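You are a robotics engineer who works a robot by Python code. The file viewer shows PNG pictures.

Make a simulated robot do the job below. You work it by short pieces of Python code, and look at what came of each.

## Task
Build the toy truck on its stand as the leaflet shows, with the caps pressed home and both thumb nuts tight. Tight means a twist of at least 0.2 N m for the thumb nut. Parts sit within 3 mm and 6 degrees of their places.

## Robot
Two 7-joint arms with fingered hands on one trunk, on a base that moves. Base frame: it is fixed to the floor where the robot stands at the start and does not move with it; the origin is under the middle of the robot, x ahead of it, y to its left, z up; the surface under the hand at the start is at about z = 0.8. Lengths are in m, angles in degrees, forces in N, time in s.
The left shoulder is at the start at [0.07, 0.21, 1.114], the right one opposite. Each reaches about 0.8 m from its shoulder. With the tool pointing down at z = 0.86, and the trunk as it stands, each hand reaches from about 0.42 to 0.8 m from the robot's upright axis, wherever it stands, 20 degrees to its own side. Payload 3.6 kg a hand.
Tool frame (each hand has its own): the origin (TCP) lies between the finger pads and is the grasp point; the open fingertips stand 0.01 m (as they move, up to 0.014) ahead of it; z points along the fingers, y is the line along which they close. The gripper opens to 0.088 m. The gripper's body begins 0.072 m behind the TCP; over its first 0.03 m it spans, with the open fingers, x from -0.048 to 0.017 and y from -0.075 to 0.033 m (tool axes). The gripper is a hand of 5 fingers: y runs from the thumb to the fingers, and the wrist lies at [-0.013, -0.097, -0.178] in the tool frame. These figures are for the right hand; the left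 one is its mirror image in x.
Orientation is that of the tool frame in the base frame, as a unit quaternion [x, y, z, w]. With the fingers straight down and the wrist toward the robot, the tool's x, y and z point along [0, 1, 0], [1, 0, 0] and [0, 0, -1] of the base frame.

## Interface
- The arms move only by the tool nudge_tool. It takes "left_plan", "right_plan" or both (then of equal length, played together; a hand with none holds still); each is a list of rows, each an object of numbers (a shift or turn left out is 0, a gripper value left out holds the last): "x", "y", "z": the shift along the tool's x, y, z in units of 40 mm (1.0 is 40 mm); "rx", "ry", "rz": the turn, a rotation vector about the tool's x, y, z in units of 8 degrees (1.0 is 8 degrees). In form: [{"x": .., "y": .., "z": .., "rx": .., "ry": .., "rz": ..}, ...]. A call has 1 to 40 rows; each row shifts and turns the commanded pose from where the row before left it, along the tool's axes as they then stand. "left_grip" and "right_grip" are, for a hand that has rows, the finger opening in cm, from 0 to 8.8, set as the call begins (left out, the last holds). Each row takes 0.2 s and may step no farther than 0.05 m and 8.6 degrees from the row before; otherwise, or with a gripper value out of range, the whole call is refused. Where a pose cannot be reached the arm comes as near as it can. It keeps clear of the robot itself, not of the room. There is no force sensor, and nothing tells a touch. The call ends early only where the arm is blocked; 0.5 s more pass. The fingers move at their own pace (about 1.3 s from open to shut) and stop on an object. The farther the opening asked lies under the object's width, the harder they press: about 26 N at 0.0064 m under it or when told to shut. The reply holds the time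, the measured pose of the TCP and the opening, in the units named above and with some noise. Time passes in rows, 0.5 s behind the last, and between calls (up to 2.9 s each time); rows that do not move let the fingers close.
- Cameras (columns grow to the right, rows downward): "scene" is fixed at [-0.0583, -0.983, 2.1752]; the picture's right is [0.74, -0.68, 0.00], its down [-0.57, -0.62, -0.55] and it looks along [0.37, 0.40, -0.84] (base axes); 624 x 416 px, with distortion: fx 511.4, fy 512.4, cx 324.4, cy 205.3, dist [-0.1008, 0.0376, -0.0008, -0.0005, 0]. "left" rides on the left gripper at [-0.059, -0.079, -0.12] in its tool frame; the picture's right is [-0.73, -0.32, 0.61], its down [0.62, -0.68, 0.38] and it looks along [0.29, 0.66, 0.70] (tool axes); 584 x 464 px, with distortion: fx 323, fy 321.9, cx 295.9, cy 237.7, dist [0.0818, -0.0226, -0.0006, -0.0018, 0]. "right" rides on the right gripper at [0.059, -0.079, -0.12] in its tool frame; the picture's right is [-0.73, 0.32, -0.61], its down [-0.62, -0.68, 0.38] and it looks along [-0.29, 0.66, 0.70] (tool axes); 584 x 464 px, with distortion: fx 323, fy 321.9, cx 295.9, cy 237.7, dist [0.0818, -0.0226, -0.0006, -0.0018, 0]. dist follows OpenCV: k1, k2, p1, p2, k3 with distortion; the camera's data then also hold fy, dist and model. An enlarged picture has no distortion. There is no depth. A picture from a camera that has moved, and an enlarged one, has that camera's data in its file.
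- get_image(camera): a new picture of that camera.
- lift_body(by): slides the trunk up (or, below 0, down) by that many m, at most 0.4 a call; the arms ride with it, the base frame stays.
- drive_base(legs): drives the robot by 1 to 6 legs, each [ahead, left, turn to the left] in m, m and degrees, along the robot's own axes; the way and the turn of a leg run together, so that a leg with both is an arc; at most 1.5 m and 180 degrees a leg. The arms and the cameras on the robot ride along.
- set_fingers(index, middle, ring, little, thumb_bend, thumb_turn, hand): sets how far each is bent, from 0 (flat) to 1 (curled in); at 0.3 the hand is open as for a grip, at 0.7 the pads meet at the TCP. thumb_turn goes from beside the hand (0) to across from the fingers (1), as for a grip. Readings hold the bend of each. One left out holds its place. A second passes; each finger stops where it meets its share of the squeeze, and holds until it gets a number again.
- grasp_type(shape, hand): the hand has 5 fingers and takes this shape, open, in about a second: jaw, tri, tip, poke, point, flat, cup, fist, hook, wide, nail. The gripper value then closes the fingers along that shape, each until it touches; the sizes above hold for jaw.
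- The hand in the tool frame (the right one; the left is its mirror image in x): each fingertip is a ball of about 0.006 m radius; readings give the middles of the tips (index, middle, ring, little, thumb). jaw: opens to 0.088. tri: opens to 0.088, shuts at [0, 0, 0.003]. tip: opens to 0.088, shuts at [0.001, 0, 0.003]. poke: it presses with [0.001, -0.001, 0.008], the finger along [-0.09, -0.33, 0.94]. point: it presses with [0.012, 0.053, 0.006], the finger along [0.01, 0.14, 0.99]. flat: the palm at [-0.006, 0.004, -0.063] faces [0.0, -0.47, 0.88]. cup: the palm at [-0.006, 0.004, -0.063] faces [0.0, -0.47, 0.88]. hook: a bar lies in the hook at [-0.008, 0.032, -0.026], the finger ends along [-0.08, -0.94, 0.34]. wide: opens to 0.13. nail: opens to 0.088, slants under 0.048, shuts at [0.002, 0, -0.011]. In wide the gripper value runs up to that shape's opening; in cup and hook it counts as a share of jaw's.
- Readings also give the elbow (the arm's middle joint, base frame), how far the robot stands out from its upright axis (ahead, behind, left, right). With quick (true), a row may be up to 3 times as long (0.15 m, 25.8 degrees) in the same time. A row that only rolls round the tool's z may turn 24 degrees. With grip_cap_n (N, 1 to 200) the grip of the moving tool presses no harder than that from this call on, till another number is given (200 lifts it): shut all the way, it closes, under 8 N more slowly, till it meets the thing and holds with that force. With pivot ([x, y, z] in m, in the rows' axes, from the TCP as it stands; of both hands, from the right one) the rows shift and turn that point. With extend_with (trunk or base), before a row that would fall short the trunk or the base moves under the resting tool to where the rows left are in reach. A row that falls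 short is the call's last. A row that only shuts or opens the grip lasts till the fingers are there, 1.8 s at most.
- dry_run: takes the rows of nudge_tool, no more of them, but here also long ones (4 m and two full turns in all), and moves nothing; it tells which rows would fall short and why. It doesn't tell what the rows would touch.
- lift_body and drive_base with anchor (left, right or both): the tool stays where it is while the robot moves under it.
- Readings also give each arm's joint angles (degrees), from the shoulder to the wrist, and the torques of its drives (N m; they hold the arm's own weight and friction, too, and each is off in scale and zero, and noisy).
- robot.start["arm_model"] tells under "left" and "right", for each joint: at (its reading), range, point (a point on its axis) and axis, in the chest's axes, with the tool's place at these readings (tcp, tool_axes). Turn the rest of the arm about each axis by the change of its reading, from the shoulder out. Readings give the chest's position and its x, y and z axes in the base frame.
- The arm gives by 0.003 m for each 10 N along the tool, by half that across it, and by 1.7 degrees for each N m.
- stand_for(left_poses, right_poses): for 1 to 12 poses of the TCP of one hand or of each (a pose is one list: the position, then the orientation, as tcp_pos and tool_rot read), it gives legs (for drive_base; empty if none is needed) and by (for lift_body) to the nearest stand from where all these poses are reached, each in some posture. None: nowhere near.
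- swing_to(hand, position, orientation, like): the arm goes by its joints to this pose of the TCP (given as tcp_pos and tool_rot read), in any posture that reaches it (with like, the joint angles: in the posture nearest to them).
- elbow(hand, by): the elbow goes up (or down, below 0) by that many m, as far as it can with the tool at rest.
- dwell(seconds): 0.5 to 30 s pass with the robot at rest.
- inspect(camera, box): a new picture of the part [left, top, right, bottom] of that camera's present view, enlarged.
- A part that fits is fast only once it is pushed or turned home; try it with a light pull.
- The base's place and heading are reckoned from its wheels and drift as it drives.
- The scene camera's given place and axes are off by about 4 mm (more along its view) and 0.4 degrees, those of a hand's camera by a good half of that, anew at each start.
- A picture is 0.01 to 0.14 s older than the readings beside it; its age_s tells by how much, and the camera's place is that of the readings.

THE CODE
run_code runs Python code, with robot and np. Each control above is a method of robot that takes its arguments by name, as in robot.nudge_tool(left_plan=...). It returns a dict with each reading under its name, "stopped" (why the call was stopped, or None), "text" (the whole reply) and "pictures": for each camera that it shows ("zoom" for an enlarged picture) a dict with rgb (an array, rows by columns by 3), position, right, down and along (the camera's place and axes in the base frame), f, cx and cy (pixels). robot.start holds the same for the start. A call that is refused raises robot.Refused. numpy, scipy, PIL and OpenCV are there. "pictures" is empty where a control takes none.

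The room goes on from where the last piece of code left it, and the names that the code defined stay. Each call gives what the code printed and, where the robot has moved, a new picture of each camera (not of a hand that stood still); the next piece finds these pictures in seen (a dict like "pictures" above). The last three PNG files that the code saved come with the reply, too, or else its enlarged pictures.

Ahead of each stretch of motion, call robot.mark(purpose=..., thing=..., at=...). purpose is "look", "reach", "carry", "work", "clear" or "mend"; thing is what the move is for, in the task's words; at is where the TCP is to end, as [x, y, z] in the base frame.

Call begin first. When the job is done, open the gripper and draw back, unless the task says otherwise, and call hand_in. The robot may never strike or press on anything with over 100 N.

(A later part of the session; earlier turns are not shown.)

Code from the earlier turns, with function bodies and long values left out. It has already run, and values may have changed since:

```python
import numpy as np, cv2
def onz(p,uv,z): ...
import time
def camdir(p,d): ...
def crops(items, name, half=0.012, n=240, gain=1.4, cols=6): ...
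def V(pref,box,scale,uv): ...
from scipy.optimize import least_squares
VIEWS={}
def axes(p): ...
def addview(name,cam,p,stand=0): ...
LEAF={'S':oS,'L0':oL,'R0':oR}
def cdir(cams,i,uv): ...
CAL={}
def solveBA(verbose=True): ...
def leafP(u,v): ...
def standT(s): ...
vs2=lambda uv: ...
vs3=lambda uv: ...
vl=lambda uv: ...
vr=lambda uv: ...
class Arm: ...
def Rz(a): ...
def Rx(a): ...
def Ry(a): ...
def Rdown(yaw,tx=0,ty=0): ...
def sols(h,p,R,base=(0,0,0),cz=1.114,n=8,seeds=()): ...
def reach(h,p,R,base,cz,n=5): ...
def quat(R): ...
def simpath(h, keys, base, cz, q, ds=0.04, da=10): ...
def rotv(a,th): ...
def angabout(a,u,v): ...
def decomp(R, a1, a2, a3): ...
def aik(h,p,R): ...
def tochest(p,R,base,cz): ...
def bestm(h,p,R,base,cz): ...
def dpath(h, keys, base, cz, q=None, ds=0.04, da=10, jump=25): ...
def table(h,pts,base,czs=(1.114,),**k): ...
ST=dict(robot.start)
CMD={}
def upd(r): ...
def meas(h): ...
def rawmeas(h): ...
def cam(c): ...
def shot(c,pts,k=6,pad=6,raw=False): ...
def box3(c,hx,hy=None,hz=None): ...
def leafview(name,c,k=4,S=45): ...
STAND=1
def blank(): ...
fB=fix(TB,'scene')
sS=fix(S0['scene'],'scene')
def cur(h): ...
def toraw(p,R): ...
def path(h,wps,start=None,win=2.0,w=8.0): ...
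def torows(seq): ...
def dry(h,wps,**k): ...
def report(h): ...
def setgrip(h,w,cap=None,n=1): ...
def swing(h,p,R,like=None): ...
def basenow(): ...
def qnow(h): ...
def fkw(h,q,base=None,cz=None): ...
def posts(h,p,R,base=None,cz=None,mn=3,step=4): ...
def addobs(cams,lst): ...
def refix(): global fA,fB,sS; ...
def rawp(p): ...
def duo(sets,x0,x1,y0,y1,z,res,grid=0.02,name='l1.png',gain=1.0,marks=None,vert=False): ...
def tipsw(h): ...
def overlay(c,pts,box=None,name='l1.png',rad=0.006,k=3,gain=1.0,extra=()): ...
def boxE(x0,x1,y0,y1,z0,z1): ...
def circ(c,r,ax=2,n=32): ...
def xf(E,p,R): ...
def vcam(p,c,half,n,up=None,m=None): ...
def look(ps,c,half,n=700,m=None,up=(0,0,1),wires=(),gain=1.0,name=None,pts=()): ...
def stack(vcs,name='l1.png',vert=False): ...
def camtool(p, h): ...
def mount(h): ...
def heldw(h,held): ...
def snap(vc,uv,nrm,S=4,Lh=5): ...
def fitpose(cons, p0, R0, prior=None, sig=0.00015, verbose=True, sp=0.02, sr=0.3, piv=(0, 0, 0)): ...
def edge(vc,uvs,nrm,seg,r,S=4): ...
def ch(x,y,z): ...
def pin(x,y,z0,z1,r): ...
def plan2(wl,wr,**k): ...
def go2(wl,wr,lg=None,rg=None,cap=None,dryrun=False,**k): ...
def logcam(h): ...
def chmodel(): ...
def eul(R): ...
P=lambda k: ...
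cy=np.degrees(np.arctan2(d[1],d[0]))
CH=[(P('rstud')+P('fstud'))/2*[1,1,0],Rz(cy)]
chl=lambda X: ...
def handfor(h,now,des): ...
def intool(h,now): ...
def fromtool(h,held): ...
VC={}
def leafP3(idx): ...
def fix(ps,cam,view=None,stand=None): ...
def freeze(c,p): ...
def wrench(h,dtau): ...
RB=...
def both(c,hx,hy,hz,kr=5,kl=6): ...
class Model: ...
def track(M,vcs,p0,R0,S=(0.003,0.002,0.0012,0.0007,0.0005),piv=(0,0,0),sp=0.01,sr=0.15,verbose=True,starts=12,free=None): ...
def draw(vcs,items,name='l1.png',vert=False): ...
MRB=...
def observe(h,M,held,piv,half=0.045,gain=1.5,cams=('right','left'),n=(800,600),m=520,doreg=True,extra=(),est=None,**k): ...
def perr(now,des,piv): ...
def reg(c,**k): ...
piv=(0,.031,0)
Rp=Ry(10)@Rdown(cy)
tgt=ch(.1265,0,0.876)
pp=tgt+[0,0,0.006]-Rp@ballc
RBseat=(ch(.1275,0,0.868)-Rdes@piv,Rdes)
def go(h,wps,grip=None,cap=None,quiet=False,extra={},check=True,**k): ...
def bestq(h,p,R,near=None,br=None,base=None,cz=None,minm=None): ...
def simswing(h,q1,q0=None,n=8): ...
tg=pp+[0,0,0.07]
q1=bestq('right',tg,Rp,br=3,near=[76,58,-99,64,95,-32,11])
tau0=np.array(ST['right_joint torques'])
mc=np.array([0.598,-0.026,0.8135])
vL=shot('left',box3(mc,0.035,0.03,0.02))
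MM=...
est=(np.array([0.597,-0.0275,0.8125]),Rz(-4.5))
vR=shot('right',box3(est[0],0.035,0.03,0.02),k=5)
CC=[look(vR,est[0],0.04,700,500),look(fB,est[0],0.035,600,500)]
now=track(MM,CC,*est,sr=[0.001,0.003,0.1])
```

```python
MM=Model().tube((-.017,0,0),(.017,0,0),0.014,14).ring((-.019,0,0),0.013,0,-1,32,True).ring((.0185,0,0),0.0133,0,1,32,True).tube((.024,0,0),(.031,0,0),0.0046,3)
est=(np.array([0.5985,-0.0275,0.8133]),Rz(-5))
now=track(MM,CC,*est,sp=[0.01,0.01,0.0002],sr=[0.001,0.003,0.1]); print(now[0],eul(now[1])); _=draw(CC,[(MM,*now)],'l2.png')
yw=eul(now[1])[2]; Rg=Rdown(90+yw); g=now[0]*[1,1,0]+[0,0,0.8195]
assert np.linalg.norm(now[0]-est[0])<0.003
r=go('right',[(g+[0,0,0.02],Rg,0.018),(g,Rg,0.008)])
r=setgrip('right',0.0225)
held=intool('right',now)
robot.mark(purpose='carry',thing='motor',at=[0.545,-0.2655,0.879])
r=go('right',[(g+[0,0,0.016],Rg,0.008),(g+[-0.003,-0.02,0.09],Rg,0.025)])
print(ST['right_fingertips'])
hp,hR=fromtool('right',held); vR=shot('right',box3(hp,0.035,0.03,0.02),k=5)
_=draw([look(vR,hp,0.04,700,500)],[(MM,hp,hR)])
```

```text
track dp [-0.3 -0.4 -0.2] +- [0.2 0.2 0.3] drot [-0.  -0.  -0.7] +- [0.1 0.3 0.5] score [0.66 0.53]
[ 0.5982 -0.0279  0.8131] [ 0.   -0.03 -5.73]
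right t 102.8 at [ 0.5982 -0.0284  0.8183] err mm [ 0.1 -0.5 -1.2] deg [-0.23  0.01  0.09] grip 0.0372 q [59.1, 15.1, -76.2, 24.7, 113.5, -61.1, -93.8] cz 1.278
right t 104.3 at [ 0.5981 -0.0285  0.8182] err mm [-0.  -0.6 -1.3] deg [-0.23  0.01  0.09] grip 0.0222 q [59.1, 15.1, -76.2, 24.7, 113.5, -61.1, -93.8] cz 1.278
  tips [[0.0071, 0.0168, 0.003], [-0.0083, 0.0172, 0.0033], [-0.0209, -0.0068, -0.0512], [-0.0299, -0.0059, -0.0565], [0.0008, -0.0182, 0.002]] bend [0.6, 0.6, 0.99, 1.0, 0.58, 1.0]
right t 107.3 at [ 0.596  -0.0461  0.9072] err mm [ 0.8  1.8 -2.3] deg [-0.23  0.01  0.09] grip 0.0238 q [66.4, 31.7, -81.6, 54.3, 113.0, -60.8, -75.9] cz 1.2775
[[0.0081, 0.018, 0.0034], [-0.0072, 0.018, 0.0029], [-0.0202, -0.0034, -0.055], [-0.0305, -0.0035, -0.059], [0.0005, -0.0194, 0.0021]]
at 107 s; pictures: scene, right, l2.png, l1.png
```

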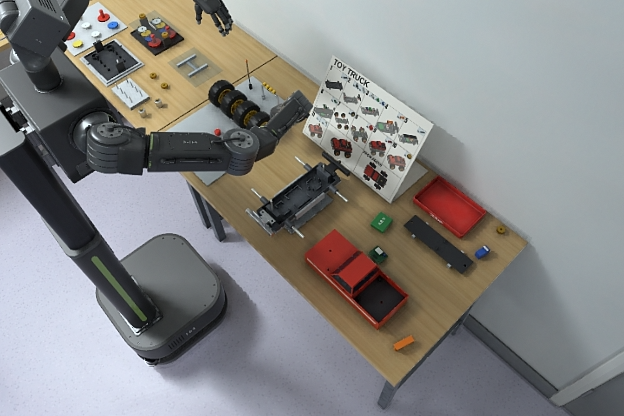

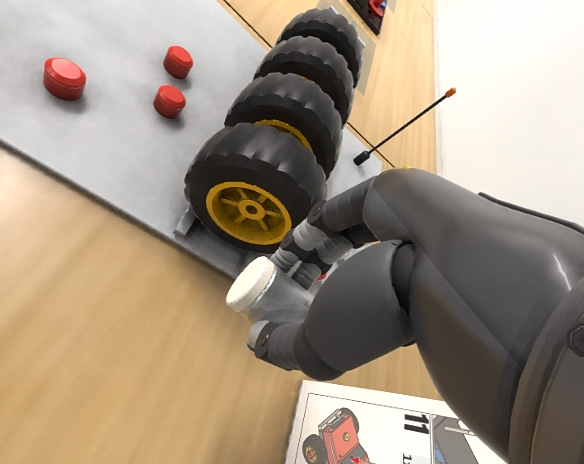

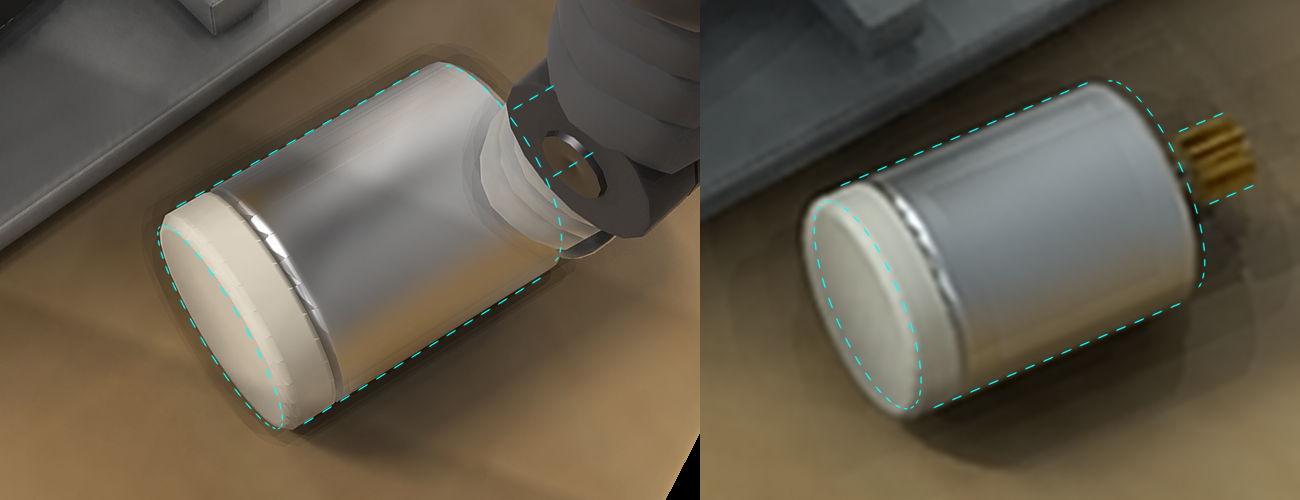

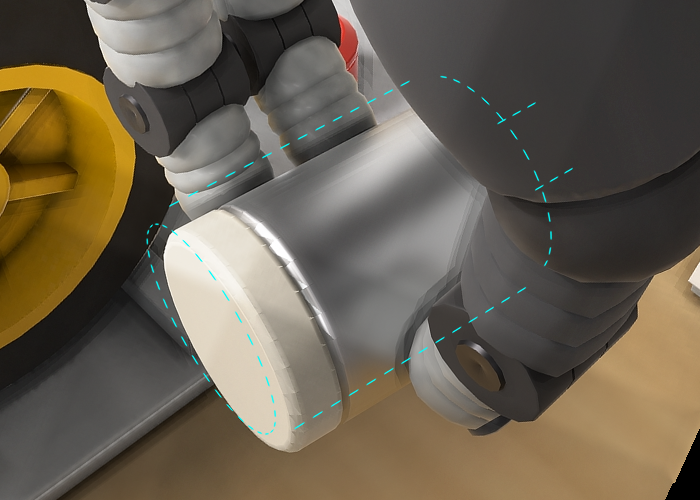

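```python
Rm=Rz(cy-90); des=(ch(.0617,0,0.892),Rm); p,R=handfor('right',(hp,hR),des)
r=go('right',[((0.575,-0.12,0.96),Rdown(55)),(p+[-0.003,0.02,0.06],Rdown(8)),(p+[0,0,0.03],R,0.02),(p,R,0.012)])
POCK=xf(boxE(.0495,.074,.020,.0225,.855,.863)+boxE(.0495,.074,-.0225,-.020,.855,.863)+pin(.0841,0,.862,.8702,.003)+pin(.0393,0,.862,.8702,.003),*CH)
now,CC=observe('right',MM,held,(0,0,0),extra=[POCK],sr=[0.1,0.001,0.1]); e,a=perr(now,des,(0,0,0)); print(ST['right_fingertips'])
```

```text
right t 111.1 at [ 0.5457 -0.2665  0.8977] err mm [ 0.5 -1.  -0.7] deg [-0.03  0.16  0.17] grip 0.0217 q [66.3, 67.8, -95.7, 90.2, 51.7, -31.1, 44.4] cz 1.276
_tmp 98 leaflet points
reg right [ 0.07  0.83 -1.48 -0.02  0.03  0.03] cost 5.9
_tmp 152 leaflet points
reg left [ 0.36 -0.19 -0.21 -0.04  0.05  0.01] cost 6.0
track dp [-2.1 -2.8 -2.2] +- [0.2 0.2 0.3] drot [-0.1  0.  -0.5] +- [0.9 0.1 0.6] score [0.45 0.49]
off target mm [-2.1 -2.8 -2.2] deg [-0.1  0.  -0.5]
[[0.0076, 0.0178, 0.0039], [-0.0082, 0.017, 0.0037], [-0.0203, -0.0037, -0.053], [-0.0317, -0.0057, -0.0574], [0.0003, -0.0187, 0.0032]]
at 111 s; pictures: scene, right, l1.png
```

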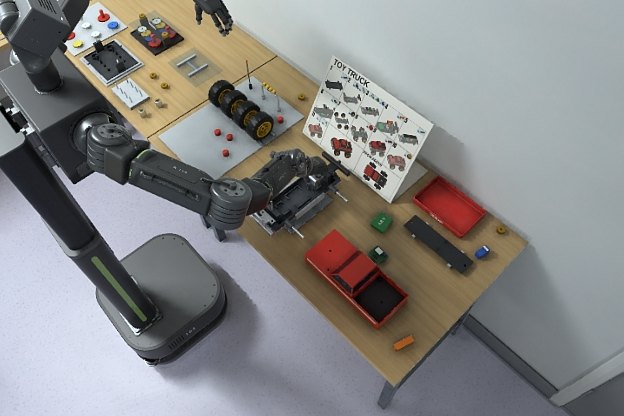

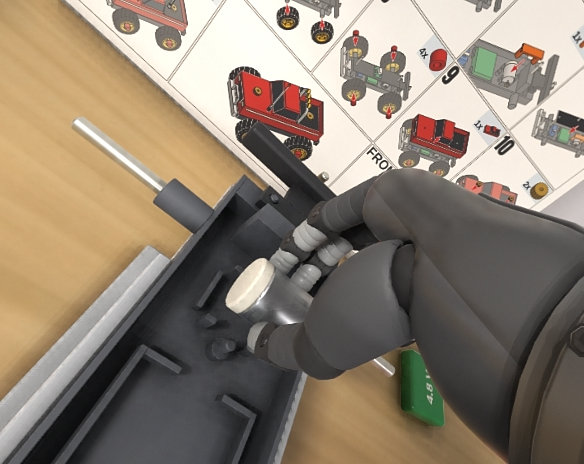

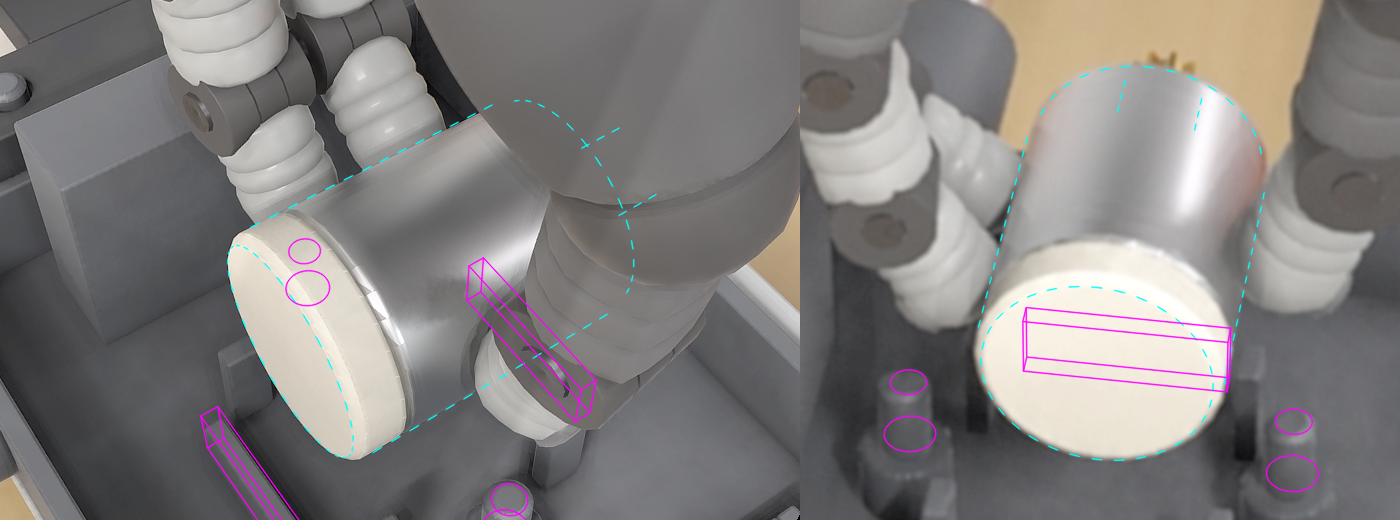

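```python
held=intool('right',now); des=(ch(.0617,0,0.8718),Rm); p,R=handfor('right',now,des)
r=go('right',[(p+[0,0,0.012],R,0.004),(p,R,0.003)])
now,CC=observe('right',MM,held,(0,0,0),extra=[POCK],sr=[0.1,0.001,0.1]); e,a=perr(now,des,(0,0,0)); print(ST['right_fingertips'])
```

```text
right t 113.4 at [ 0.5455 -0.2643  0.8823] err mm [-1.9 -1.6  1.9] deg [ 0.16  0.16 -0.15] grip 0.0224 q [64.3, 65.9, -95.6, 87.4, 50.7, -29.1, 45.1] cz 1.2763
_tmp 88 leaflet points
reg right [ 0.17  0.73 -0.05 -0.04  0.04 -0.03] cost 2.1
_tmp 152 leaflet points
reg left [-0.5   0.12 -0.24 -0.01 -0.01  0.03] cost 4.7
track dp [-1.9 -0.5  2.3] +- [0.2 0.2 0.3] drot [ 0.2  0.  -0.8] +- [0.8 0.1 0.5] score [0.42 0.61]
off target mm [-1.9 -0.5  2.3] deg [ 0.2  0.  -0.8]
[[0.0071, 0.0178, 0.0027], [-0.0082, 0.017, 0.0037], [-0.0214, -0.0046, -0.0536], [-0.0311, -0.0053, -0.059], [0.0001, -0.0201, 0.0038]]
at 113 s; pictures: scene, right, l1.png
```

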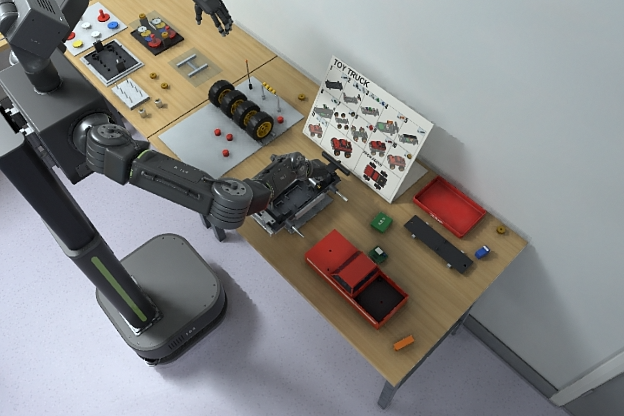

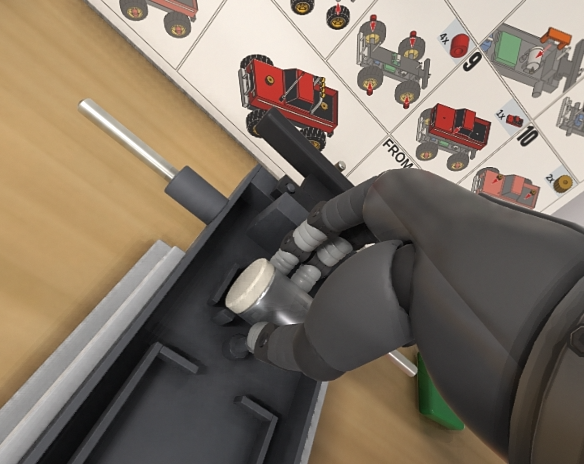

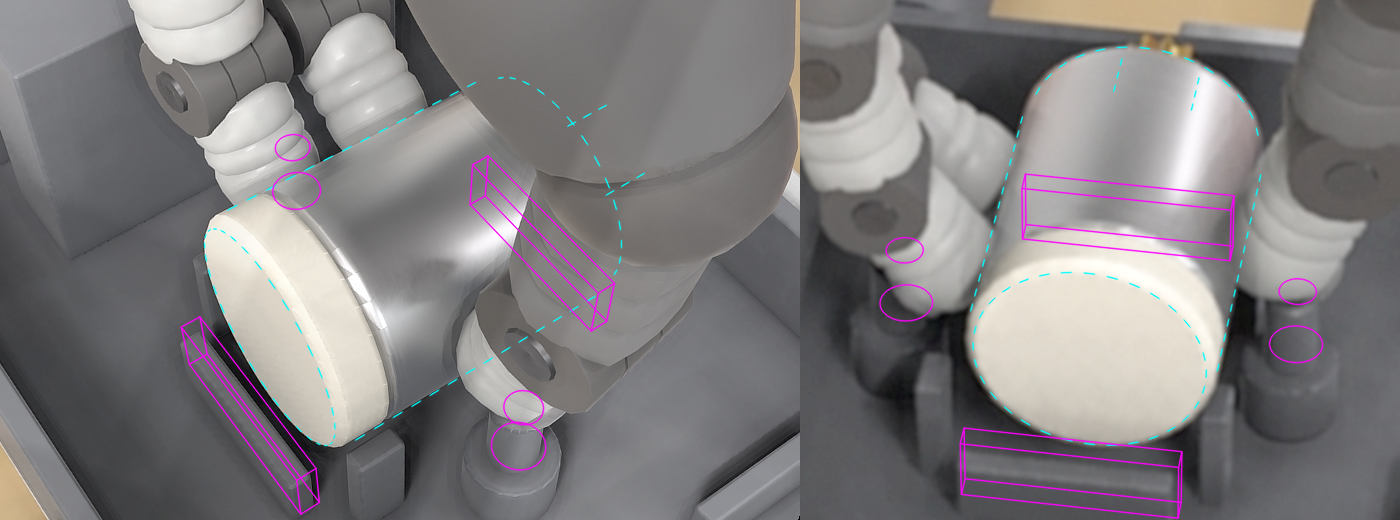

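```python
des=(ch(.0613,0.0,0.8738),Ry(-6)@Rm); hp,hR=fromtool('right',held); p,R=handfor('right',(hp,hR),des)
r=go('right',[(p,R,0.002,2)])
robot.mark(purpose='clear',thing='motor',at=[float(p[0]-0.005),float(p[1]),0.96])
r=setgrip('right',0.031)
r=go('right',[(p+[-0.002,0,0.015],R,0.006),(p+[-0.01,0,0.08],R,0.025)])
Mseat=(ch(.0617,0,0.868),Rm)
now,CC=observe('right',MM,None,(0,0,0),est=Mseat,extra=[POCK],sr=[0.1,0.001,0.1]); e,a=perr(now,Mseat,(0,0,0))
```

```text
right t 115.0 at [ 0.545  -0.2617  0.8837] err mm [-1.   1.1  1.1] deg [0.23 0.33 0.26] grip 0.024 q [58.8, 68.1, -91.2, 91.0, 35.9, -26.0, 56.6] cz 1.2762
right t 116.5 at [ 0.5451 -0.2629  0.8833] err mm [-0.9 -0.1  0.7] deg [0.33 0.08 0.02] grip 0.0316 q [58.3, 68.1, -90.9, 91.0, 35.1, -25.8, 57.4] cz 1.2762
  tips [[0.0079, 0.0215, 0.0028], [-0.0077, 0.0209, 0.0039], [-0.0208, -0.0046, -0.0532], [-0.0313, -0.0055, -0.0585], [-0.0005, -0.0227, 0.002]] bend [0.56, 0.56, 1.0, 1.0, 0.54, 1.0]
right t 118.7 at [ 0.5358 -0.2625  0.9616] err mm [-0.2  0.2 -1. ] deg [0.16 0.24 0.17] grip 0.0321 q [66.3, 76.1, -89.0, 102.4, 46.8, -34.4, 47.8] cz 1.2762
_tmp 147 leaflet points
reg right [ 0.31  1.03 -0.55 -0.05  0.05 -0.02] cost 3.7
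_tmp 141 leaflet points
reg left [-0.1  -0.48  0.68 -0.04 -0.   -0.02] cost 5.4
track dp [ 0.9  0.6 -2.1] +- [0.1 0.2 0.3] drot [-1.1  0.  -0.7] +- [0.6 0.1 0.4] score [0.77 0.57]
off target mm [ 0.9  0.6 -2.1] deg [-1.1  0.  -0.7]
at 119 s; pictures: scene, right, l1.png
```

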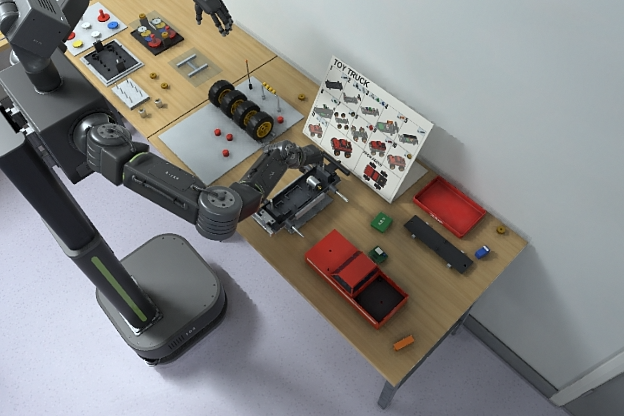

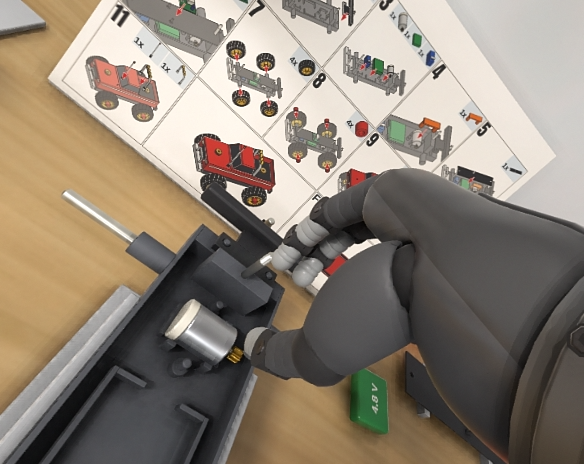

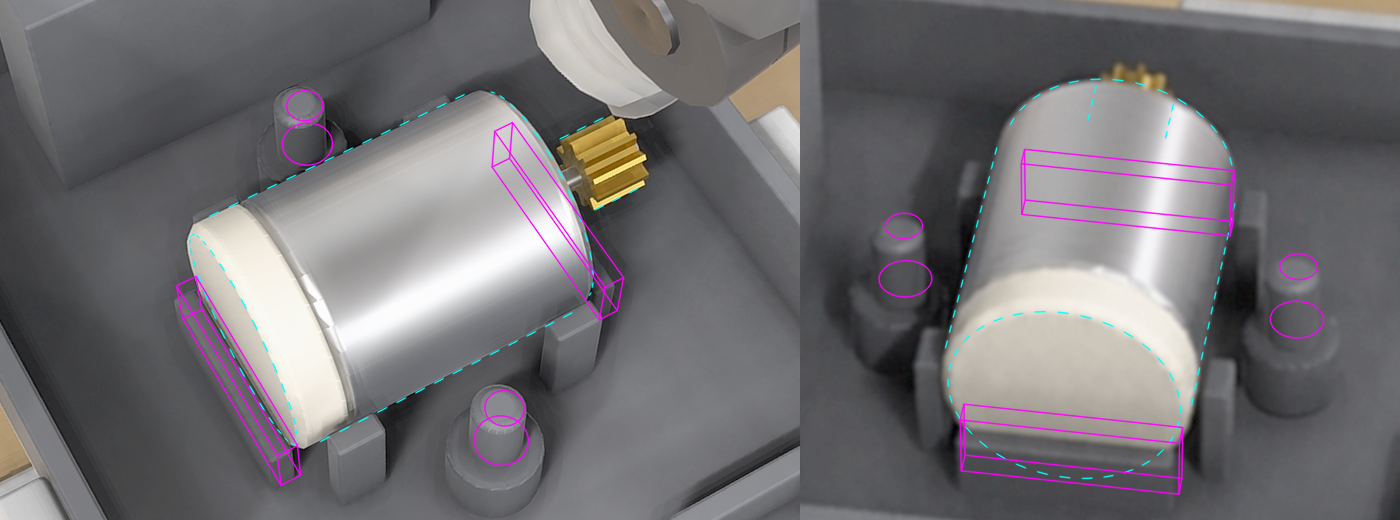

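```python
def lean(yaw,a,pitch=0): return Rdown(yaw)@Rx(pitch)@Ry(a)
print('lean 25 at yaw 0: tool z',lean(0,25)[:,2],' pitch 15',lean(0,0,15)[:,2])
JOBS={
'batR99':('right',((0.623,-0.49,0.812),Rdown(99)),((0.477,-0.267,0.865),Rdown(1))),
'batR-81':('right',((0.623,-0.49,0.812),Rdown(-81)),((0.477,-0.267,0.865),Rdown(1))),
'batL-81':('left',((0.623,-0.49,0.812),Rdown(-81)),((0.477,-0.267,0.865),Rdown(1))),
'srvL':('left',((0.772,-0.773,0.82),Rdown(-8)),((0.417,-0.268,0.875),Rdown(-89))),
'srvR-8':('right',((0.772,-0.773,0.82),Rdown(-8)),((0.417,-0.268,0.875),Rdown(-89))),
'srvR82':('right',((0.772,-0.773,0.82),lean(82,-30)),((0.417,-0.268,0.875),lean(1,-30))),
'clampR':('right',((0.392,-0.797,0.82),Rdown(73)),((0.545,-0.265,0.885),Rdown(91))),
'deckL':('left',((0.697,-0.66,0.815),Rdown(1)),((0.484,-0.267,0.89),Rdown(-89))),
'deckR':('right',((0.697,-0.66,0.815),Rdown(1)),((0.484,-0.267,0.89),Rdown(-89))),
'boardR':('right',((0.545,-0.557,0.815),Rdown(90)),((0.494,-0.262,0.90),Rdown(91))),
'boardR0':('right',((0.545,-0.557,0.815),Rdown(0)),((0.494,-0.262,0.90),Rdown(1))),
}
def okbase(x,y): return np.hypot(x-0.34,y+0.81)>0.33
t0=time.time(); RES={}
for nm,(h,a,b) in JOBS.items():
    out=[]
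    for hd in(-30,0,25):
      for x in(-0.04,0.03,0.1):
        for y in np.arange(-0.8,-0.05,0.1):
            if not okbase(x,y): continue
            m=max(((min(ma:=bestm(h,*a,(x,y,hd),cz),mb:=bestm(h,*b,(x,y,hd),cz)),ma,mb,cz) for cz in(1.05,1.15,1.25)))
            out.append((round(m[0]),hd,x,round(y,2),m[3]))
    out.sort(reverse=True); RES[nm]=out
    print(nm,[tuple(float(v) for v in o) for o in out[:2]],'| heading 0:',[tuple(float(v) for v in o) for o in out if o[1]==0][:3])
print(time.time()-t0)
```

```text
lean 25 at yaw 0: tool z [ 0.      0.4226 -0.9063]  pitch 15 [-0.2588  0.     -0.9659]
batR99 [(17.0, 25.0, 0.03, -0.5, 1.05), (16.0, 25.0, -0.04, -0.5, 1.05)] | heading 0: [(16.0, 0.0, 0.03, -0.3, 1.15), (15.0, 0.0, 0.1, -0.3, 1.15), (14.0, 0.0, 0.03, -0.4, 1.05)]
batR-81 [(21.0, 25.0, -0.04, -0.1, 1.25), (19.0, 0.0, -0.04, -0.1, 1.15)] | heading 0: [(19.0, 0.0, -0.04, -0.1, 1.15), (18.0, 0.0, 0.03, -0.1, 1.25), (12.0, 0.0, 0.03, -0.2, 1.25)]
batL-81 [(31.0, -30.0, -0.04, -0.6, 1.25), (29.0, 0.0, 0.03, -0.6, 1.25)] | heading 0: [(29.0, 0.0, 0.03, -0.6, 1.25), (23.0, 0.0, 0.03, -0.5, 1.25), (17.0, 0.0, -0.04, -0.6, 1.05)]
srvL [(19.0, -30.0, 0.03, -0.6, 1.15), (5.0, -30.0, -0.04, -0.7, 1.05)] | heading 0: [(-99.0, 0.0, 0.1, -0.1, 1.25), (-99.0, 0.0, 0.1, -0.2, 1.25), (-99.0, 0.0, 0.1, -0.3, 1.25)]
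srvR-8 [(11.0, 25.0, 0.1, -0.3, 1.15), (7.0, 25.0, 0.1, -0.4, 1.15)] | heading 0: [(2.0, 0.0, 0.1, -0.3, 1.05), (-11.0, 0.0, 0.1, -0.4, 1.05), (-13.0, 0.0, 0.03, -0.4, 1.05)]
srvR82 [(7.0, 25.0, 0.1, -0.3, 1.05), (7.0, 25.0, 0.03, -0.4, 1.05)] | heading 0: [(-9.0, 0.0, 0.1, -0.4, 1.05), (-22.0, 0.0, 0.1, -0.5, 1.25), (-99.0, 0.0, 0.1, -0.1, 1.25)]
clampR [(41.0, 25.0, 0.03, -0.4, 1.25), (39.0, 25.0, -0.04, -0.4, 1.25)] | heading 0: [(32.0, 0.0, 0.1, -0.4, 1.25), (30.0, 0.0, 0.1, -0.3, 1.15), (28.0, 0.0, 0.03, -0.4, 1.05)]
deckL [(30.0, -30.0, 0.03, -0.5, 1.25), (30.0, -30.0, 0.03, -0.6, 1.25)] | heading 0: [(19.0, 0.0, 0.03, -0.6, 1.05), (9.0, 0.0, 0.1, -0.5, 1.05), (-3.0, 0.0, -0.04, -0.7, 1.05)]
deckR [(8.0, 0.0, 0.1, -0.2, 1.05), (6.0, 25.0, 0.1, -0.3, 1.15)] | heading 0: [(8.0, 0.0, 0.1, -0.2, 1.05), (5.0, 0.0, 0.1, -0.1, 1.15), (4.0, 0.0, 0.03, -0.2, 1.15)]
boardR [(45.0, 25.0, -0.04, -0.5, 1.25), (44.0, 25.0, 0.03, -0.5, 1.25)] | heading 0: [(38.0, 0.0, 0.1, -0.3, 1.25), (35.0, 0.0, 0.1, -0.4, 1.15), (32.0, 0.0, 0.03, -0.4, 1.15)]
boardR0 [(32.0, -30.0, 0.03, -0.1, 1.05), (27.0, 0.0, -0.04, -0.1, 1.25)] | heading 0: [(27.0, 0.0, -0.04, -0.1, 1.25), (24.0, 0.0, -0.04, -0.3, 1.05), (23.0, 0.0, -0.04, -0.2, 1.05)]
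5.755647420883179
at 119 s; pictures: none, as the robot has not moved
```

```python
print('leg',onz(sS,(383,407),0.0),onz(sS,(218,242),0.0))
def pp_(a,b,za=0.1,zb=0.09): return [a,(np.array(a[0])+[0,0,za],a[1]),(np.array(b[0])+[0,0,zb],b[1]),b]
J2={'bat':pp_(*JOBS['batL-81'][1:]),'srv':pp_(*JOBS['srvL'][1:]),'deck':pp_(*JOBS['deckL'][1:]),
'clamp':pp_(((0.392,-0.797,0.82),Rdown(-107)),((0.53,-0.265,0.885),Rdown(-89))),'board':pp_(((0.545,-0.557,0.815),Rdown(-90)),((0.494,-0.262,0.90),Rdown(-89))),'board0':pp_(((0.545,-0.557,0.815),Rdown(0)),((0.494,-0.262,0.90),Rdown(1)))}
print(list(J2))
for b in[(0.03,-0.6,-30),(0.04,-0.56,-30),(0.03,-0.56,-38),(0.0,-0.58,-38)]:
    for cz in(1.1,1.17,1.24):
        print(b,cz,[round(float(dpath('left',k,b,cz)[0])) for k in J2.values()])
```

```text
leg [ 0.3985 -0.8202  0.    ] [0.3665 0.2642 0.    ]
['bat', 'srv', 'deck', 'clamp', 'board', 'board0']
(0.03, -0.6, -30) 1.1 [6, 6, 8, 7, 10, -2]
(0.03, -0.6, -30) 1.17 [6, 11, 15, 9, 18, -1]
(0.03, -0.6, -30) 1.24 [10, -99, 19, 14, 26, 3]
(0.04, -0.56, -30) 1.1 [-2, 6, 12, 5, 12, -9]
(0.04, -0.56, -30) 1.17 [-1, 10, 18, 9, 19, -9]
(0.04, -0.56, -30) 1.24 [3, -99, 17, 13, 25, -8]
(0.03, -0.56, -38) 1.1 [1, -1, 7, 5, 7, -9]
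(0.03, -0.56, -38) 1.17 [1, 2, 11, 6, 12, -9]
(0.03, -0.56, -38) 1.24 [5, -99, 17, 10, 18, -1]
(0.0, -0.58, -38) 1.1 [8, 2, 7, 6, 8, 1]
(0.0, -0.58, -38) 1.17 [9, 6, 14, -8, 16, 1]
(0.0, -0.58, -38) 1.24 [12, -99, 20, 16, 23, 5]
at 119 s; pictures: none, as the robot has not moved
```

```python
robot.mark(purpose='reach',thing='battery',at=[0.623,-0.49,0.812])
def drive(legs):
    global STAND
    old=STAND; before={h:rawmeas(h) for h in CMD}; b0=np.array(ST['robot x, y, heading'])
    r=upd(robot.drive_base(legs=legs)); STAND=max([k[1] for k in CAL if k[0]=='s']+[0])+1
    CAL['s',STAND]=CAL['s',old].copy() if ('s',old) in CAL else np.zeros(3)
    for h in CMD: CMD[h]=rawmeas(h)
    print('base',ST['robot x, y, heading'],'cz',ST['chest position'][2],[l for l in r['text'].split('\n') if 'bump' in l or 'short' in l]); return r
def regstand(obs,S=100):
    # obs: list of (cam, picture, camdirs, world points, sigma); solves base offset (x,y,yaw) and per-view noise
    def res(x):
        CAL['s',STAND]=x[:3]; out=[(x[:3]-s0)/[.02,.02,.03]]
        for i,(c,p,D,X,sg) in enumerate(obs):
            v=x[3+6*i:9+6*i]; VC[c,tuple(p['position'])]=v; q=fix(p,c); e=(X-q['position'])@axes(q)
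            out+=[(np.cross(e,D)/sg).ravel(),v[:3]/0.0008,v[3:]/np.radians(0.08)]
        return np.concatenate(out)
    s0=CAL['s',STAND].copy(); s=least_squares(res,np.r_[s0,np.zeros(6*len(obs))],x_scale=1e-3); res(s.x)
    sd=np.sqrt(np.diag(np.linalg.inv(s.jac.T@s.jac)))[:3]
    print('stand',STAND,np.round(s.x[:3]*[1e3,1e3,57.3],2),'+-',np.round(sd*[1e3,1e3,57.3],2),'cost %.1f'%(2*s.cost))
SOBS={}
def standobs(c,S=90):
    leafview('_tmp',c,S=S); VIEWS.pop('_tmp'); o=LEAF.pop('_tmp',None)
    if o is None: return False
    SOBS.setdefault(STAND,[]).append((c,cam(c),o[1],leafP3(o[0]),0.0002*np.sqrt(len(o[0])/8))); regstand(SOBS[STAND]); return True
r=drive([[0.02,-0.73,0],[0,0,-30]])
standobs('left'); standobs('right'); blank()
print(basenow(),cur('left')[0],cur('right')[0])
```

```text
base [0.0172, -0.608, -31.0] cz 1.2773 []
_tmp no leaflet
_tmp no leaflet
((np.float64(0.020356755952711334), np.float64(-0.6069779673795263), -31.0), 1.2773) [ 0.5065 -0.8402  1.2208] [ 0.2796 -1.2074  0.9614]
at 125 s; pictures: scene, right, left, l1.png
```

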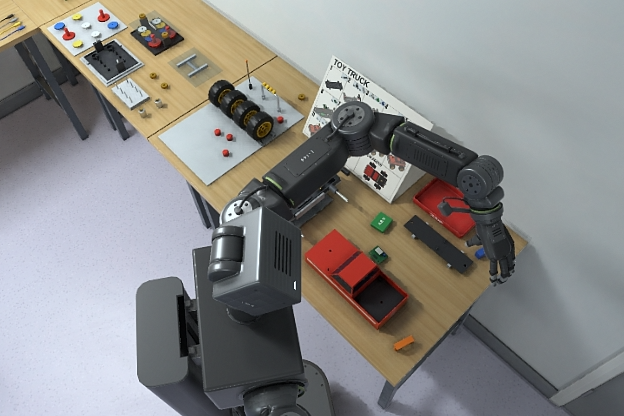

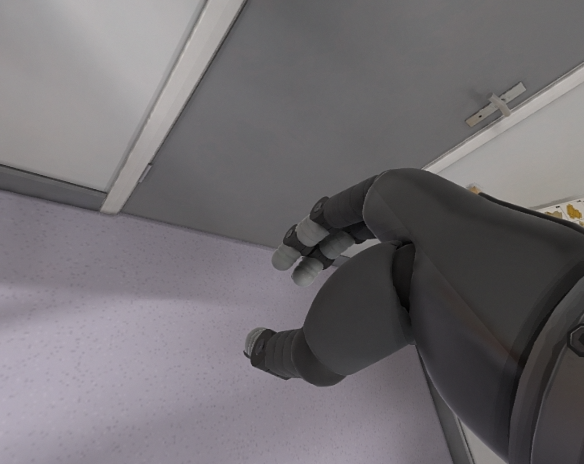

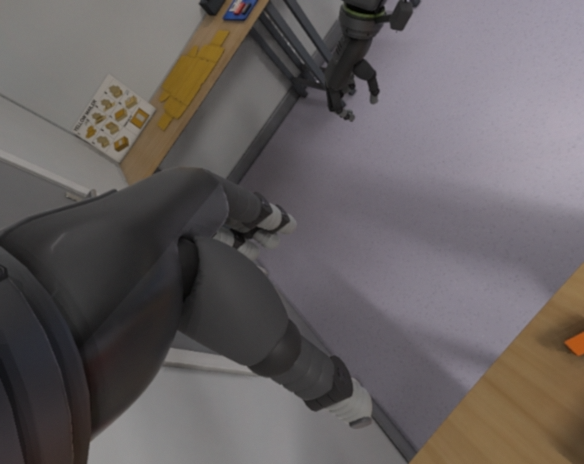

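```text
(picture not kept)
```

```python
r=upd(robot.grasp_type(shape='tip',hand='left')); print(r['left_fingertips'],r['left_bend'])
r=go('left',[((0.60,-0.56,1.0),Rdown(-85)),((0.62,-0.49,0.90),Rdown(-81),0.025)],grip=0.066)
pb=np.array([0.623,-0.49,0.814])
G={'bh1':P('bh1'),'deckh':P('deckh'),'deckc':P('deckc'),'bat':pb,'bodyh':onz(sS,vs3((241,544))[1],0.842),'bodyc':onz(sS,vs3((268,414))[1],0.842)}
items=[(k,shot('left',box3(X,0.02)),X) for k,X in G.items()]; items=[i for i in items if i[1]]
CC=crops(items,'l1.png',0.016,240,gain=1.5)
```

```text
[[-0.0003, 0.0479, 0.0021], [0.0069, -0.0032, -0.0359], [0.0212, -0.0072, -0.0412], [0.0309, -0.0069, -0.0452], [0.0005, -0.0502, 0.0014]] [0.31, 0.9, 0.92, 0.91, 0.33, 0.97]
left t 130.3 at [ 0.6198 -0.4918  0.8996] err mm [-0.2 -1.8 -0.4] deg [-0.12  0.11 -0.19] grip 0.0675 q [63.3, 77.4, -95.1, 86.1, 127.4, -36.0, -69.6] cz 1.2766
at 130 s; pictures: scene, left, l1.png
```

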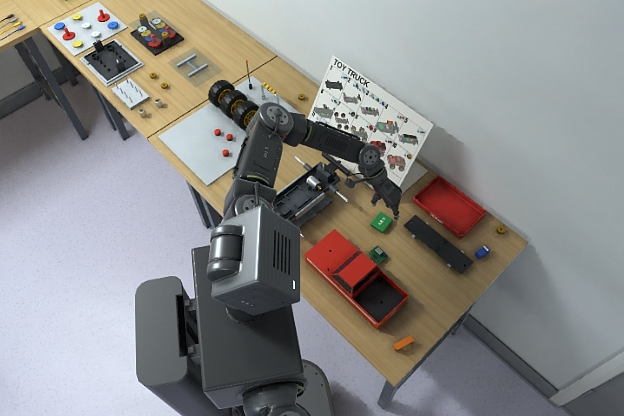

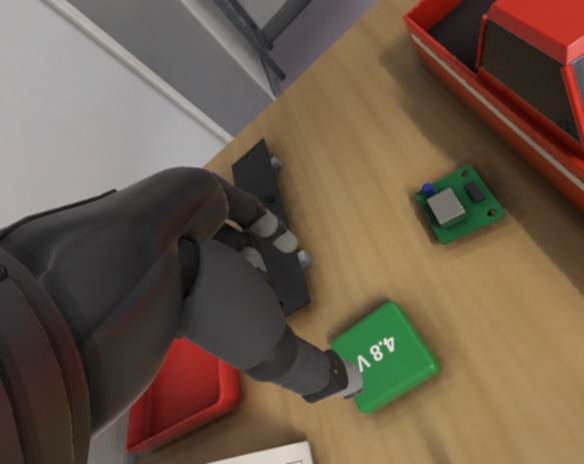

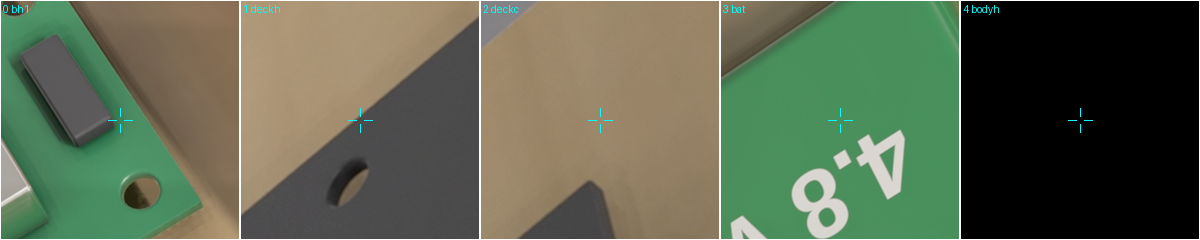

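```python
def standpts(c,cams,lst):
    D=np.array([cdir(cams,i,uv) for i,uv,X in lst]); X=np.array([X for i,uv,X in lst])
    SOBS.setdefault(STAND,[]).append((c,cam(c),D,X,0.0003)); regstand(SOBS[STAND])
standpts('left',CC,[(0,(140,190),P('bh1')),(1,(348,181),P('deckh')),(2,(590,179),P('deckc'))])
print(basenow(),cur('left')[0])
vL=shot('left',box3(pb,0.045,0.045,0.012),k=5); vS=shot('scene',box3(pb,0.045,0.045,0.012))
duo([vL,vS],0.58,0.665,-0.53,-0.45,0.814,0.00015,0.01)
```

```text
stand 2 [-0.91 -8.68  0.1 ] +- [1.1  0.95 0.12] cost 0.5
((np.float64(0.016885687504735264), np.float64(-0.6175314591189056), -31.0), 1.2766) [ 0.6165 -0.5004  0.9   ]
at 130 s; pictures: l1.png
```

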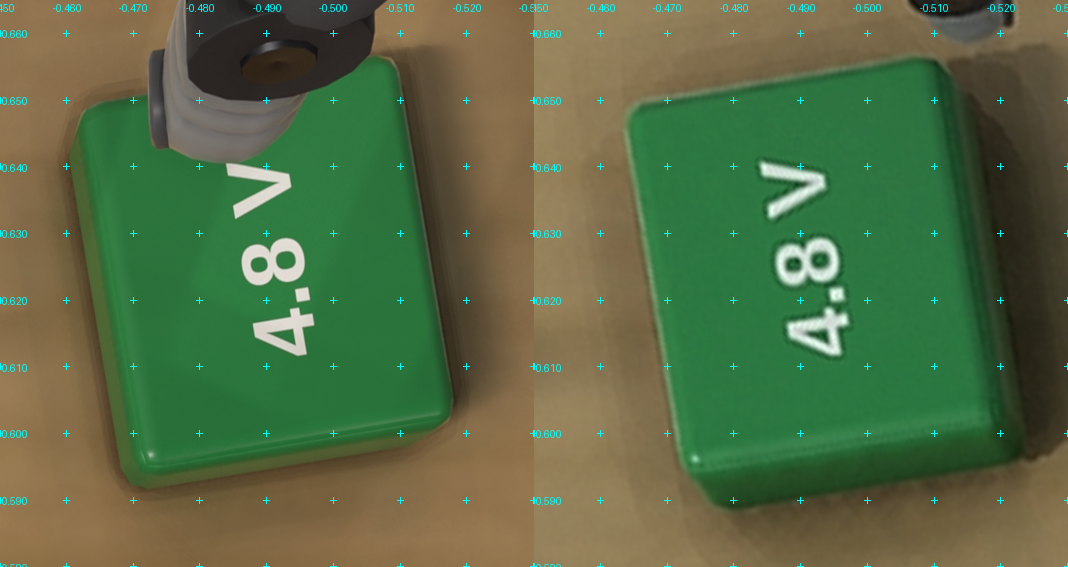

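```python
class RModel(Model):
    def __init__(s): super().__init__(); s.rt=[]
    def rbox(s,x0,x1,y0,y1,z0,z1,r,step=0.003):
        lo=np.array([x0,y0,z0]);hi=np.array([x1,y1,z1]); s.W+=boxE(x0,x1,y0,y1,z0,z1); s.boxes.append((lo+r*0.4,hi-r*0.4)); I=np.eye(3)
        for a in range(3):
            b,c=(a+1)%3,(a+2)%3
            for sb in(0,1):
                for sc in(0,1):
                    A=np.zeros(3); A[b]=(lo+r,hi-r)[sb][b]; A[c]=(lo+r,hi-r)[sc][c]; B=A.copy(); A[a]=lo[a]+r; B[a]=hi[a]-r
                    s.rt.append((A,B,r,max(2,int((B[a]-A[a])/step)),I[b]*(2*sb-1),I[c]*(2*sc-1)))
        return s
    def samples(s,o):
        Ps=[np.zeros((0,3))];Ts=[np.zeros((0,3))]
        if s.P or s.cyl: P,T=super().samples(o); Ps.append(P); Ts.append(T)
        for A,B,r,n,n1,n2 in s.rt:
            t=(B-A)/np.linalg.norm(B-A); Q=A+(B-A)*((np.arange(n)+.5)/n)[:,None]; v=o-Q; v-=np.outer(v@t,t); D=np.linalg.norm(v,axis=1,keepdims=True); v/=D; w=np.cross(t,v)
            for sg in(-1,1):
                N=v*r/D+sg*w; k=(N@n1>0)&(N@n2>0); Ps.append((Q+r*N)[k]); Ts.append(np.tile(t,(k.sum(),1)))
        return np.vstack(Ps),np.vstack(Ts)
best=None
CC=[look(vL,pb,0.05,640,560),look(vS,pb,0.05,640,560)]
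for hx in(.0285,.029):
  for hy in(.024,.025):
    M=RModel().rbox(-hx,hx,-hy,hy,0,.015,.003); print(hx,hy,end=' ')
    o=track(M,CC,np.array([0.626,-0.491,0.7993]),Rz(9.5),sp=[.01,.01,.0002],sr=[.001,.001,.1],starts=3)
MB=RModel().rbox(-.0285,.0285,-.0245,.0245,0,.015,.003)
now=track(MB,CC,np.array([0.626,-0.491,0.7993]),Rz(9.5),sp=[.01,.01,.0002],sr=[.001,.001,.1],starts=3); _=draw(CC,[(MB,*now)]); print(now[0],eul(now[1]))
```

```text
0.0285 0.024 track dp [-0.  -0.2 -0. ] +- [0.2 0.1 0.3] drot [-0.   0.   0.2] +- [0.1 0.1 0.4] score [0.41 0.63]
0.0285 0.025 track dp [ 0.   0.1 -0.3] +- [0.2 0.1 0.3] drot [0. 0. 0.] +- [0.1 0.1 0.4] score [0.51 0.63]
0.029 0.024 track dp [ 0.5 -0.1 -0. ] +- [0.2 0.1 0.3] drot [-0.   0.   0.4] +- [0.1 0.1 0.4] score [0.42 0.59]
0.029 0.025 track dp [ 0.5  0.2 -0.3] +- [0.2 0.1 0.3] drot [0.  0.  0.1] +- [0.1 0.1 0.4] score [0.46 0.57]
track dp [ 0.1  0.1 -0.3] +- [0.2 0.1 0.3] drot [0.  0.  0.2] +- [0.1 0.1 0.4] score [0.5  0.62]
[ 0.6261 -0.4909  0.799 ] [0.   0.   9.68]
at 130 s; pictures: l1.png
```

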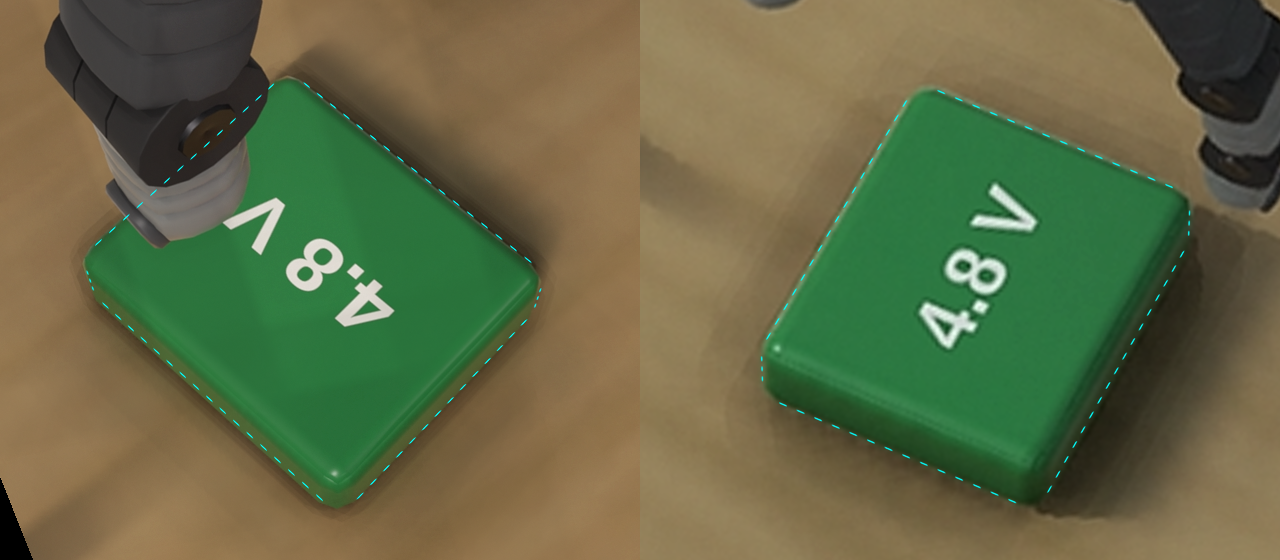

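```python
MB=RModel().rbox(-.0285,.0285,-.025,.025,0,.015,.003)
Rg=Rdown(eul(now[1])[2]-90); g=now[0]*[1,1,0]+[0,0,0.8118]
r=go('left',[(g+[0,0,0.03],Rg,0.022),(g,Rg,0.008)])
r=setgrip('left',0.044); held=intool('left',now)
robot.mark(purpose='carry',thing='battery',at=[0.4776,-0.2667,0.865])
r=go('left',[(g+[0,0,0.016],Rg,0.008),(g+[-0.005,0.005,0.06],Rg,0.025)])
print(ST['left_fingertips'])
hp,hR=fromtool('left',held); vL=shot('left',box3(hp,0.045,0.045,0.015),k=5)
_=draw([look(vL,hp,0.05,600,480)],[(MB,hp,hR)])
Rb=Rz(cy+90); des=(ch(-.006,0,0.872),Rb); p,R=handfor('left',(hp,hR),des)
w=[((0.59,-0.45,0.95),Rdown(-65)),(p+[0.005,-0.03,0.075],Rdown(-5)),(p+[0,0,0.03],R,0.02),(p,R,0.012)]
r=dry('left',w+[(p-[0,0,0.02],R)])
```

```text
left t 132.6 at [ 0.6257 -0.4922  0.8096] err mm [-0.4 -1.3 -2.2] deg [ 0.23  0.02 -0.06] grip 0.0675 q [53.2, 67.0, -95.3, 69.2, 143.7, -32.8, -88.9] cz 1.2746
left t 134.0 at [ 0.6257 -0.4923  0.8096] err mm [-0.4 -1.4 -2.2] deg [ 0.23  0.02 -0.06] grip 0.0413 q [53.2, 67.0, -95.4, 69.2, 143.7, -32.7, -88.9] cz 1.2747
  tips [[0.0002, 0.0255, 0.0053], [0.0073, -0.0036, -0.0465], [0.0206, -0.006, -0.0514], [0.0299, -0.0067, -0.0566], [0.0008, -0.0314, 0.003]] bend [0.51, 0.98, 0.99, 1.0, 0.49, 1.0]
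left t 135.9 at [ 0.6211 -0.4877  0.8708] err mm [-0.  -1.8 -1. ] deg [ 0.23  0.02 -0.06] grip 0.046 q [61.2, 75.8, -96.8, 81.4, 133.4, -34.4, -76.6] cz 1.2746
[[0.0002, 0.0255, 0.0053], [0.0069, -0.002, -0.0479], [0.0215, -0.0036, -0.0541], [0.0312, -0.0055, -0.059], [0.0003, -0.0315, 0.0042]]
dry 18 rows: every row is in reach
left fingertips at the last pose, as now bent (base frame): [[0.505, -0.259, 0.859], [0.477, -0.252, 0.911], [0.474, -0.238, 0.917], [0.473, -0.228, 0.922], [0.447, -0.26, 0.86]]
at 136 s; pictures: scene, left, l1.png
```

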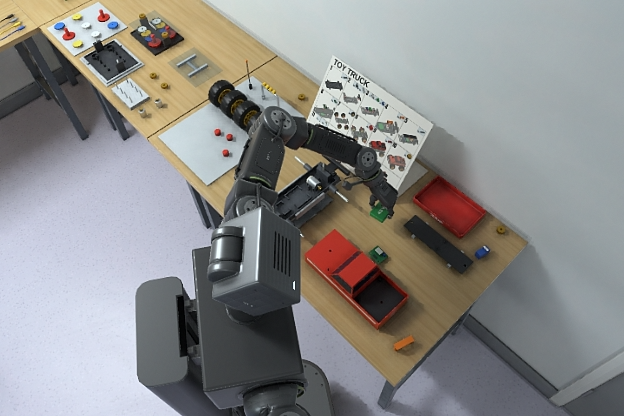

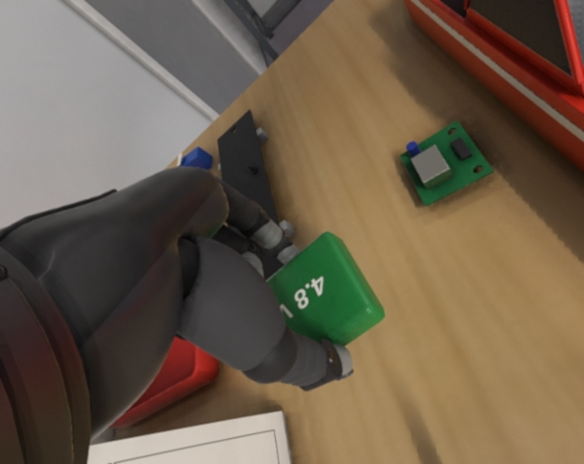

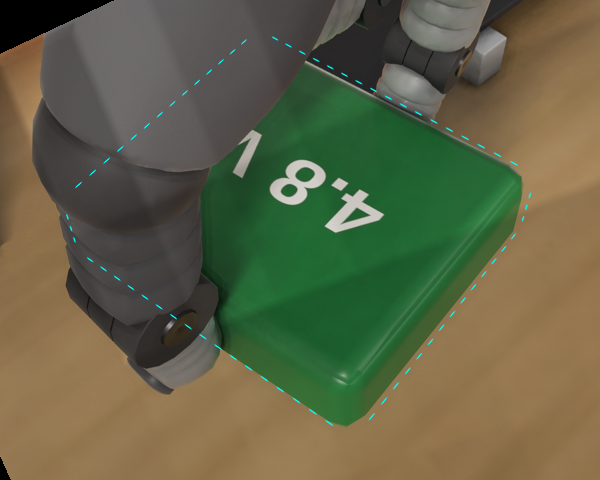

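```python
ERR={'left':[],'right':[]}
_report=report
def report(h): ERR[h].append(rawmeas(h)[0]-CMD[h][0]); _report(h)
def recal(h,n=4):
    if ERR[h]:
        b=np.mean(ERR[h][-n:],0)*len(ERR[h][-n:])/(len(ERR[h][-n:])+0.7); CMD[h]=(CMD[h][0]+b,CMD[h][1]); ERR[h]=[e-b for e in ERR[h]]; print('recal',np.round(b*1e3,1))
r=go('left',w)
standobs('left',S=40)
def pocket(xc,hx,hy,gap,z1,t=0.0028):
    M=Model()
    for s in(-1,1):
        y0,y1=sorted((s*hy,s*(hy+t))); M.box(xc-hx-t,xc+hx+t,y0,y1,.852,z1)
        for q in(-1,1):
            x0,x1=sorted((xc+q*hx,xc+q*(hx+t))); y0,y1=sorted((s*gap,s*hy)); M.box(x0,x1,y0,y1,.852,z1)
    return M
PB=pocket(-.006,.0257,.0297,.012,.8597)
def pick2(c,half,kl=5,h='left'):
    return shot(h,box3(c,half*0.9,half*0.9,half*0.5),k=kl),shot('scene',box3(c,half*0.9,half*0.9,half*0.5))
hp,hR=fromtool('left',held); vL,vS=pick2(hp-[0,0,.005],0.06)
CC=[look(vL,hp-[0,0,.004],0.06,760,640,gain=1.5),look(vS,hp-[0,0,.004],0.06,700,640,gain=1.5)]
now=track(MB,CC,hp,hR,sp=0.003,sr=0.08); e,a=perr(now,des,(0,0,0)); _=draw(CC,[(MB,*now),(PB,*CH)])
```

```text
left t 140.1 at [ 0.4771 -0.2686  0.8842] err mm [-0.5 -1.9 -0.6] deg [-0.17  0.16 -0.15] grip 0.0444 q [94.8, 129.2, -135.4, 118.0, 25.6, -28.3, 60.0] cz 1.2715
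_tmp 114 leaflet points
stand 2 [-1.89 -8.28  0.18] +- [0.65 0.68 0.08] cost 3.6
track dp [-0.6 -1.8 -0.7] +- [0.5 0.3 0.8] drot [-3.8  2.4  0.5] +- [1.  1.1 0.6] score [0.48 0.44]
off target mm [-1.6 -1.5 -0.7] deg [-3.8  2.4  0.5]
at 140 s; pictures: scene, left, l1.png
```

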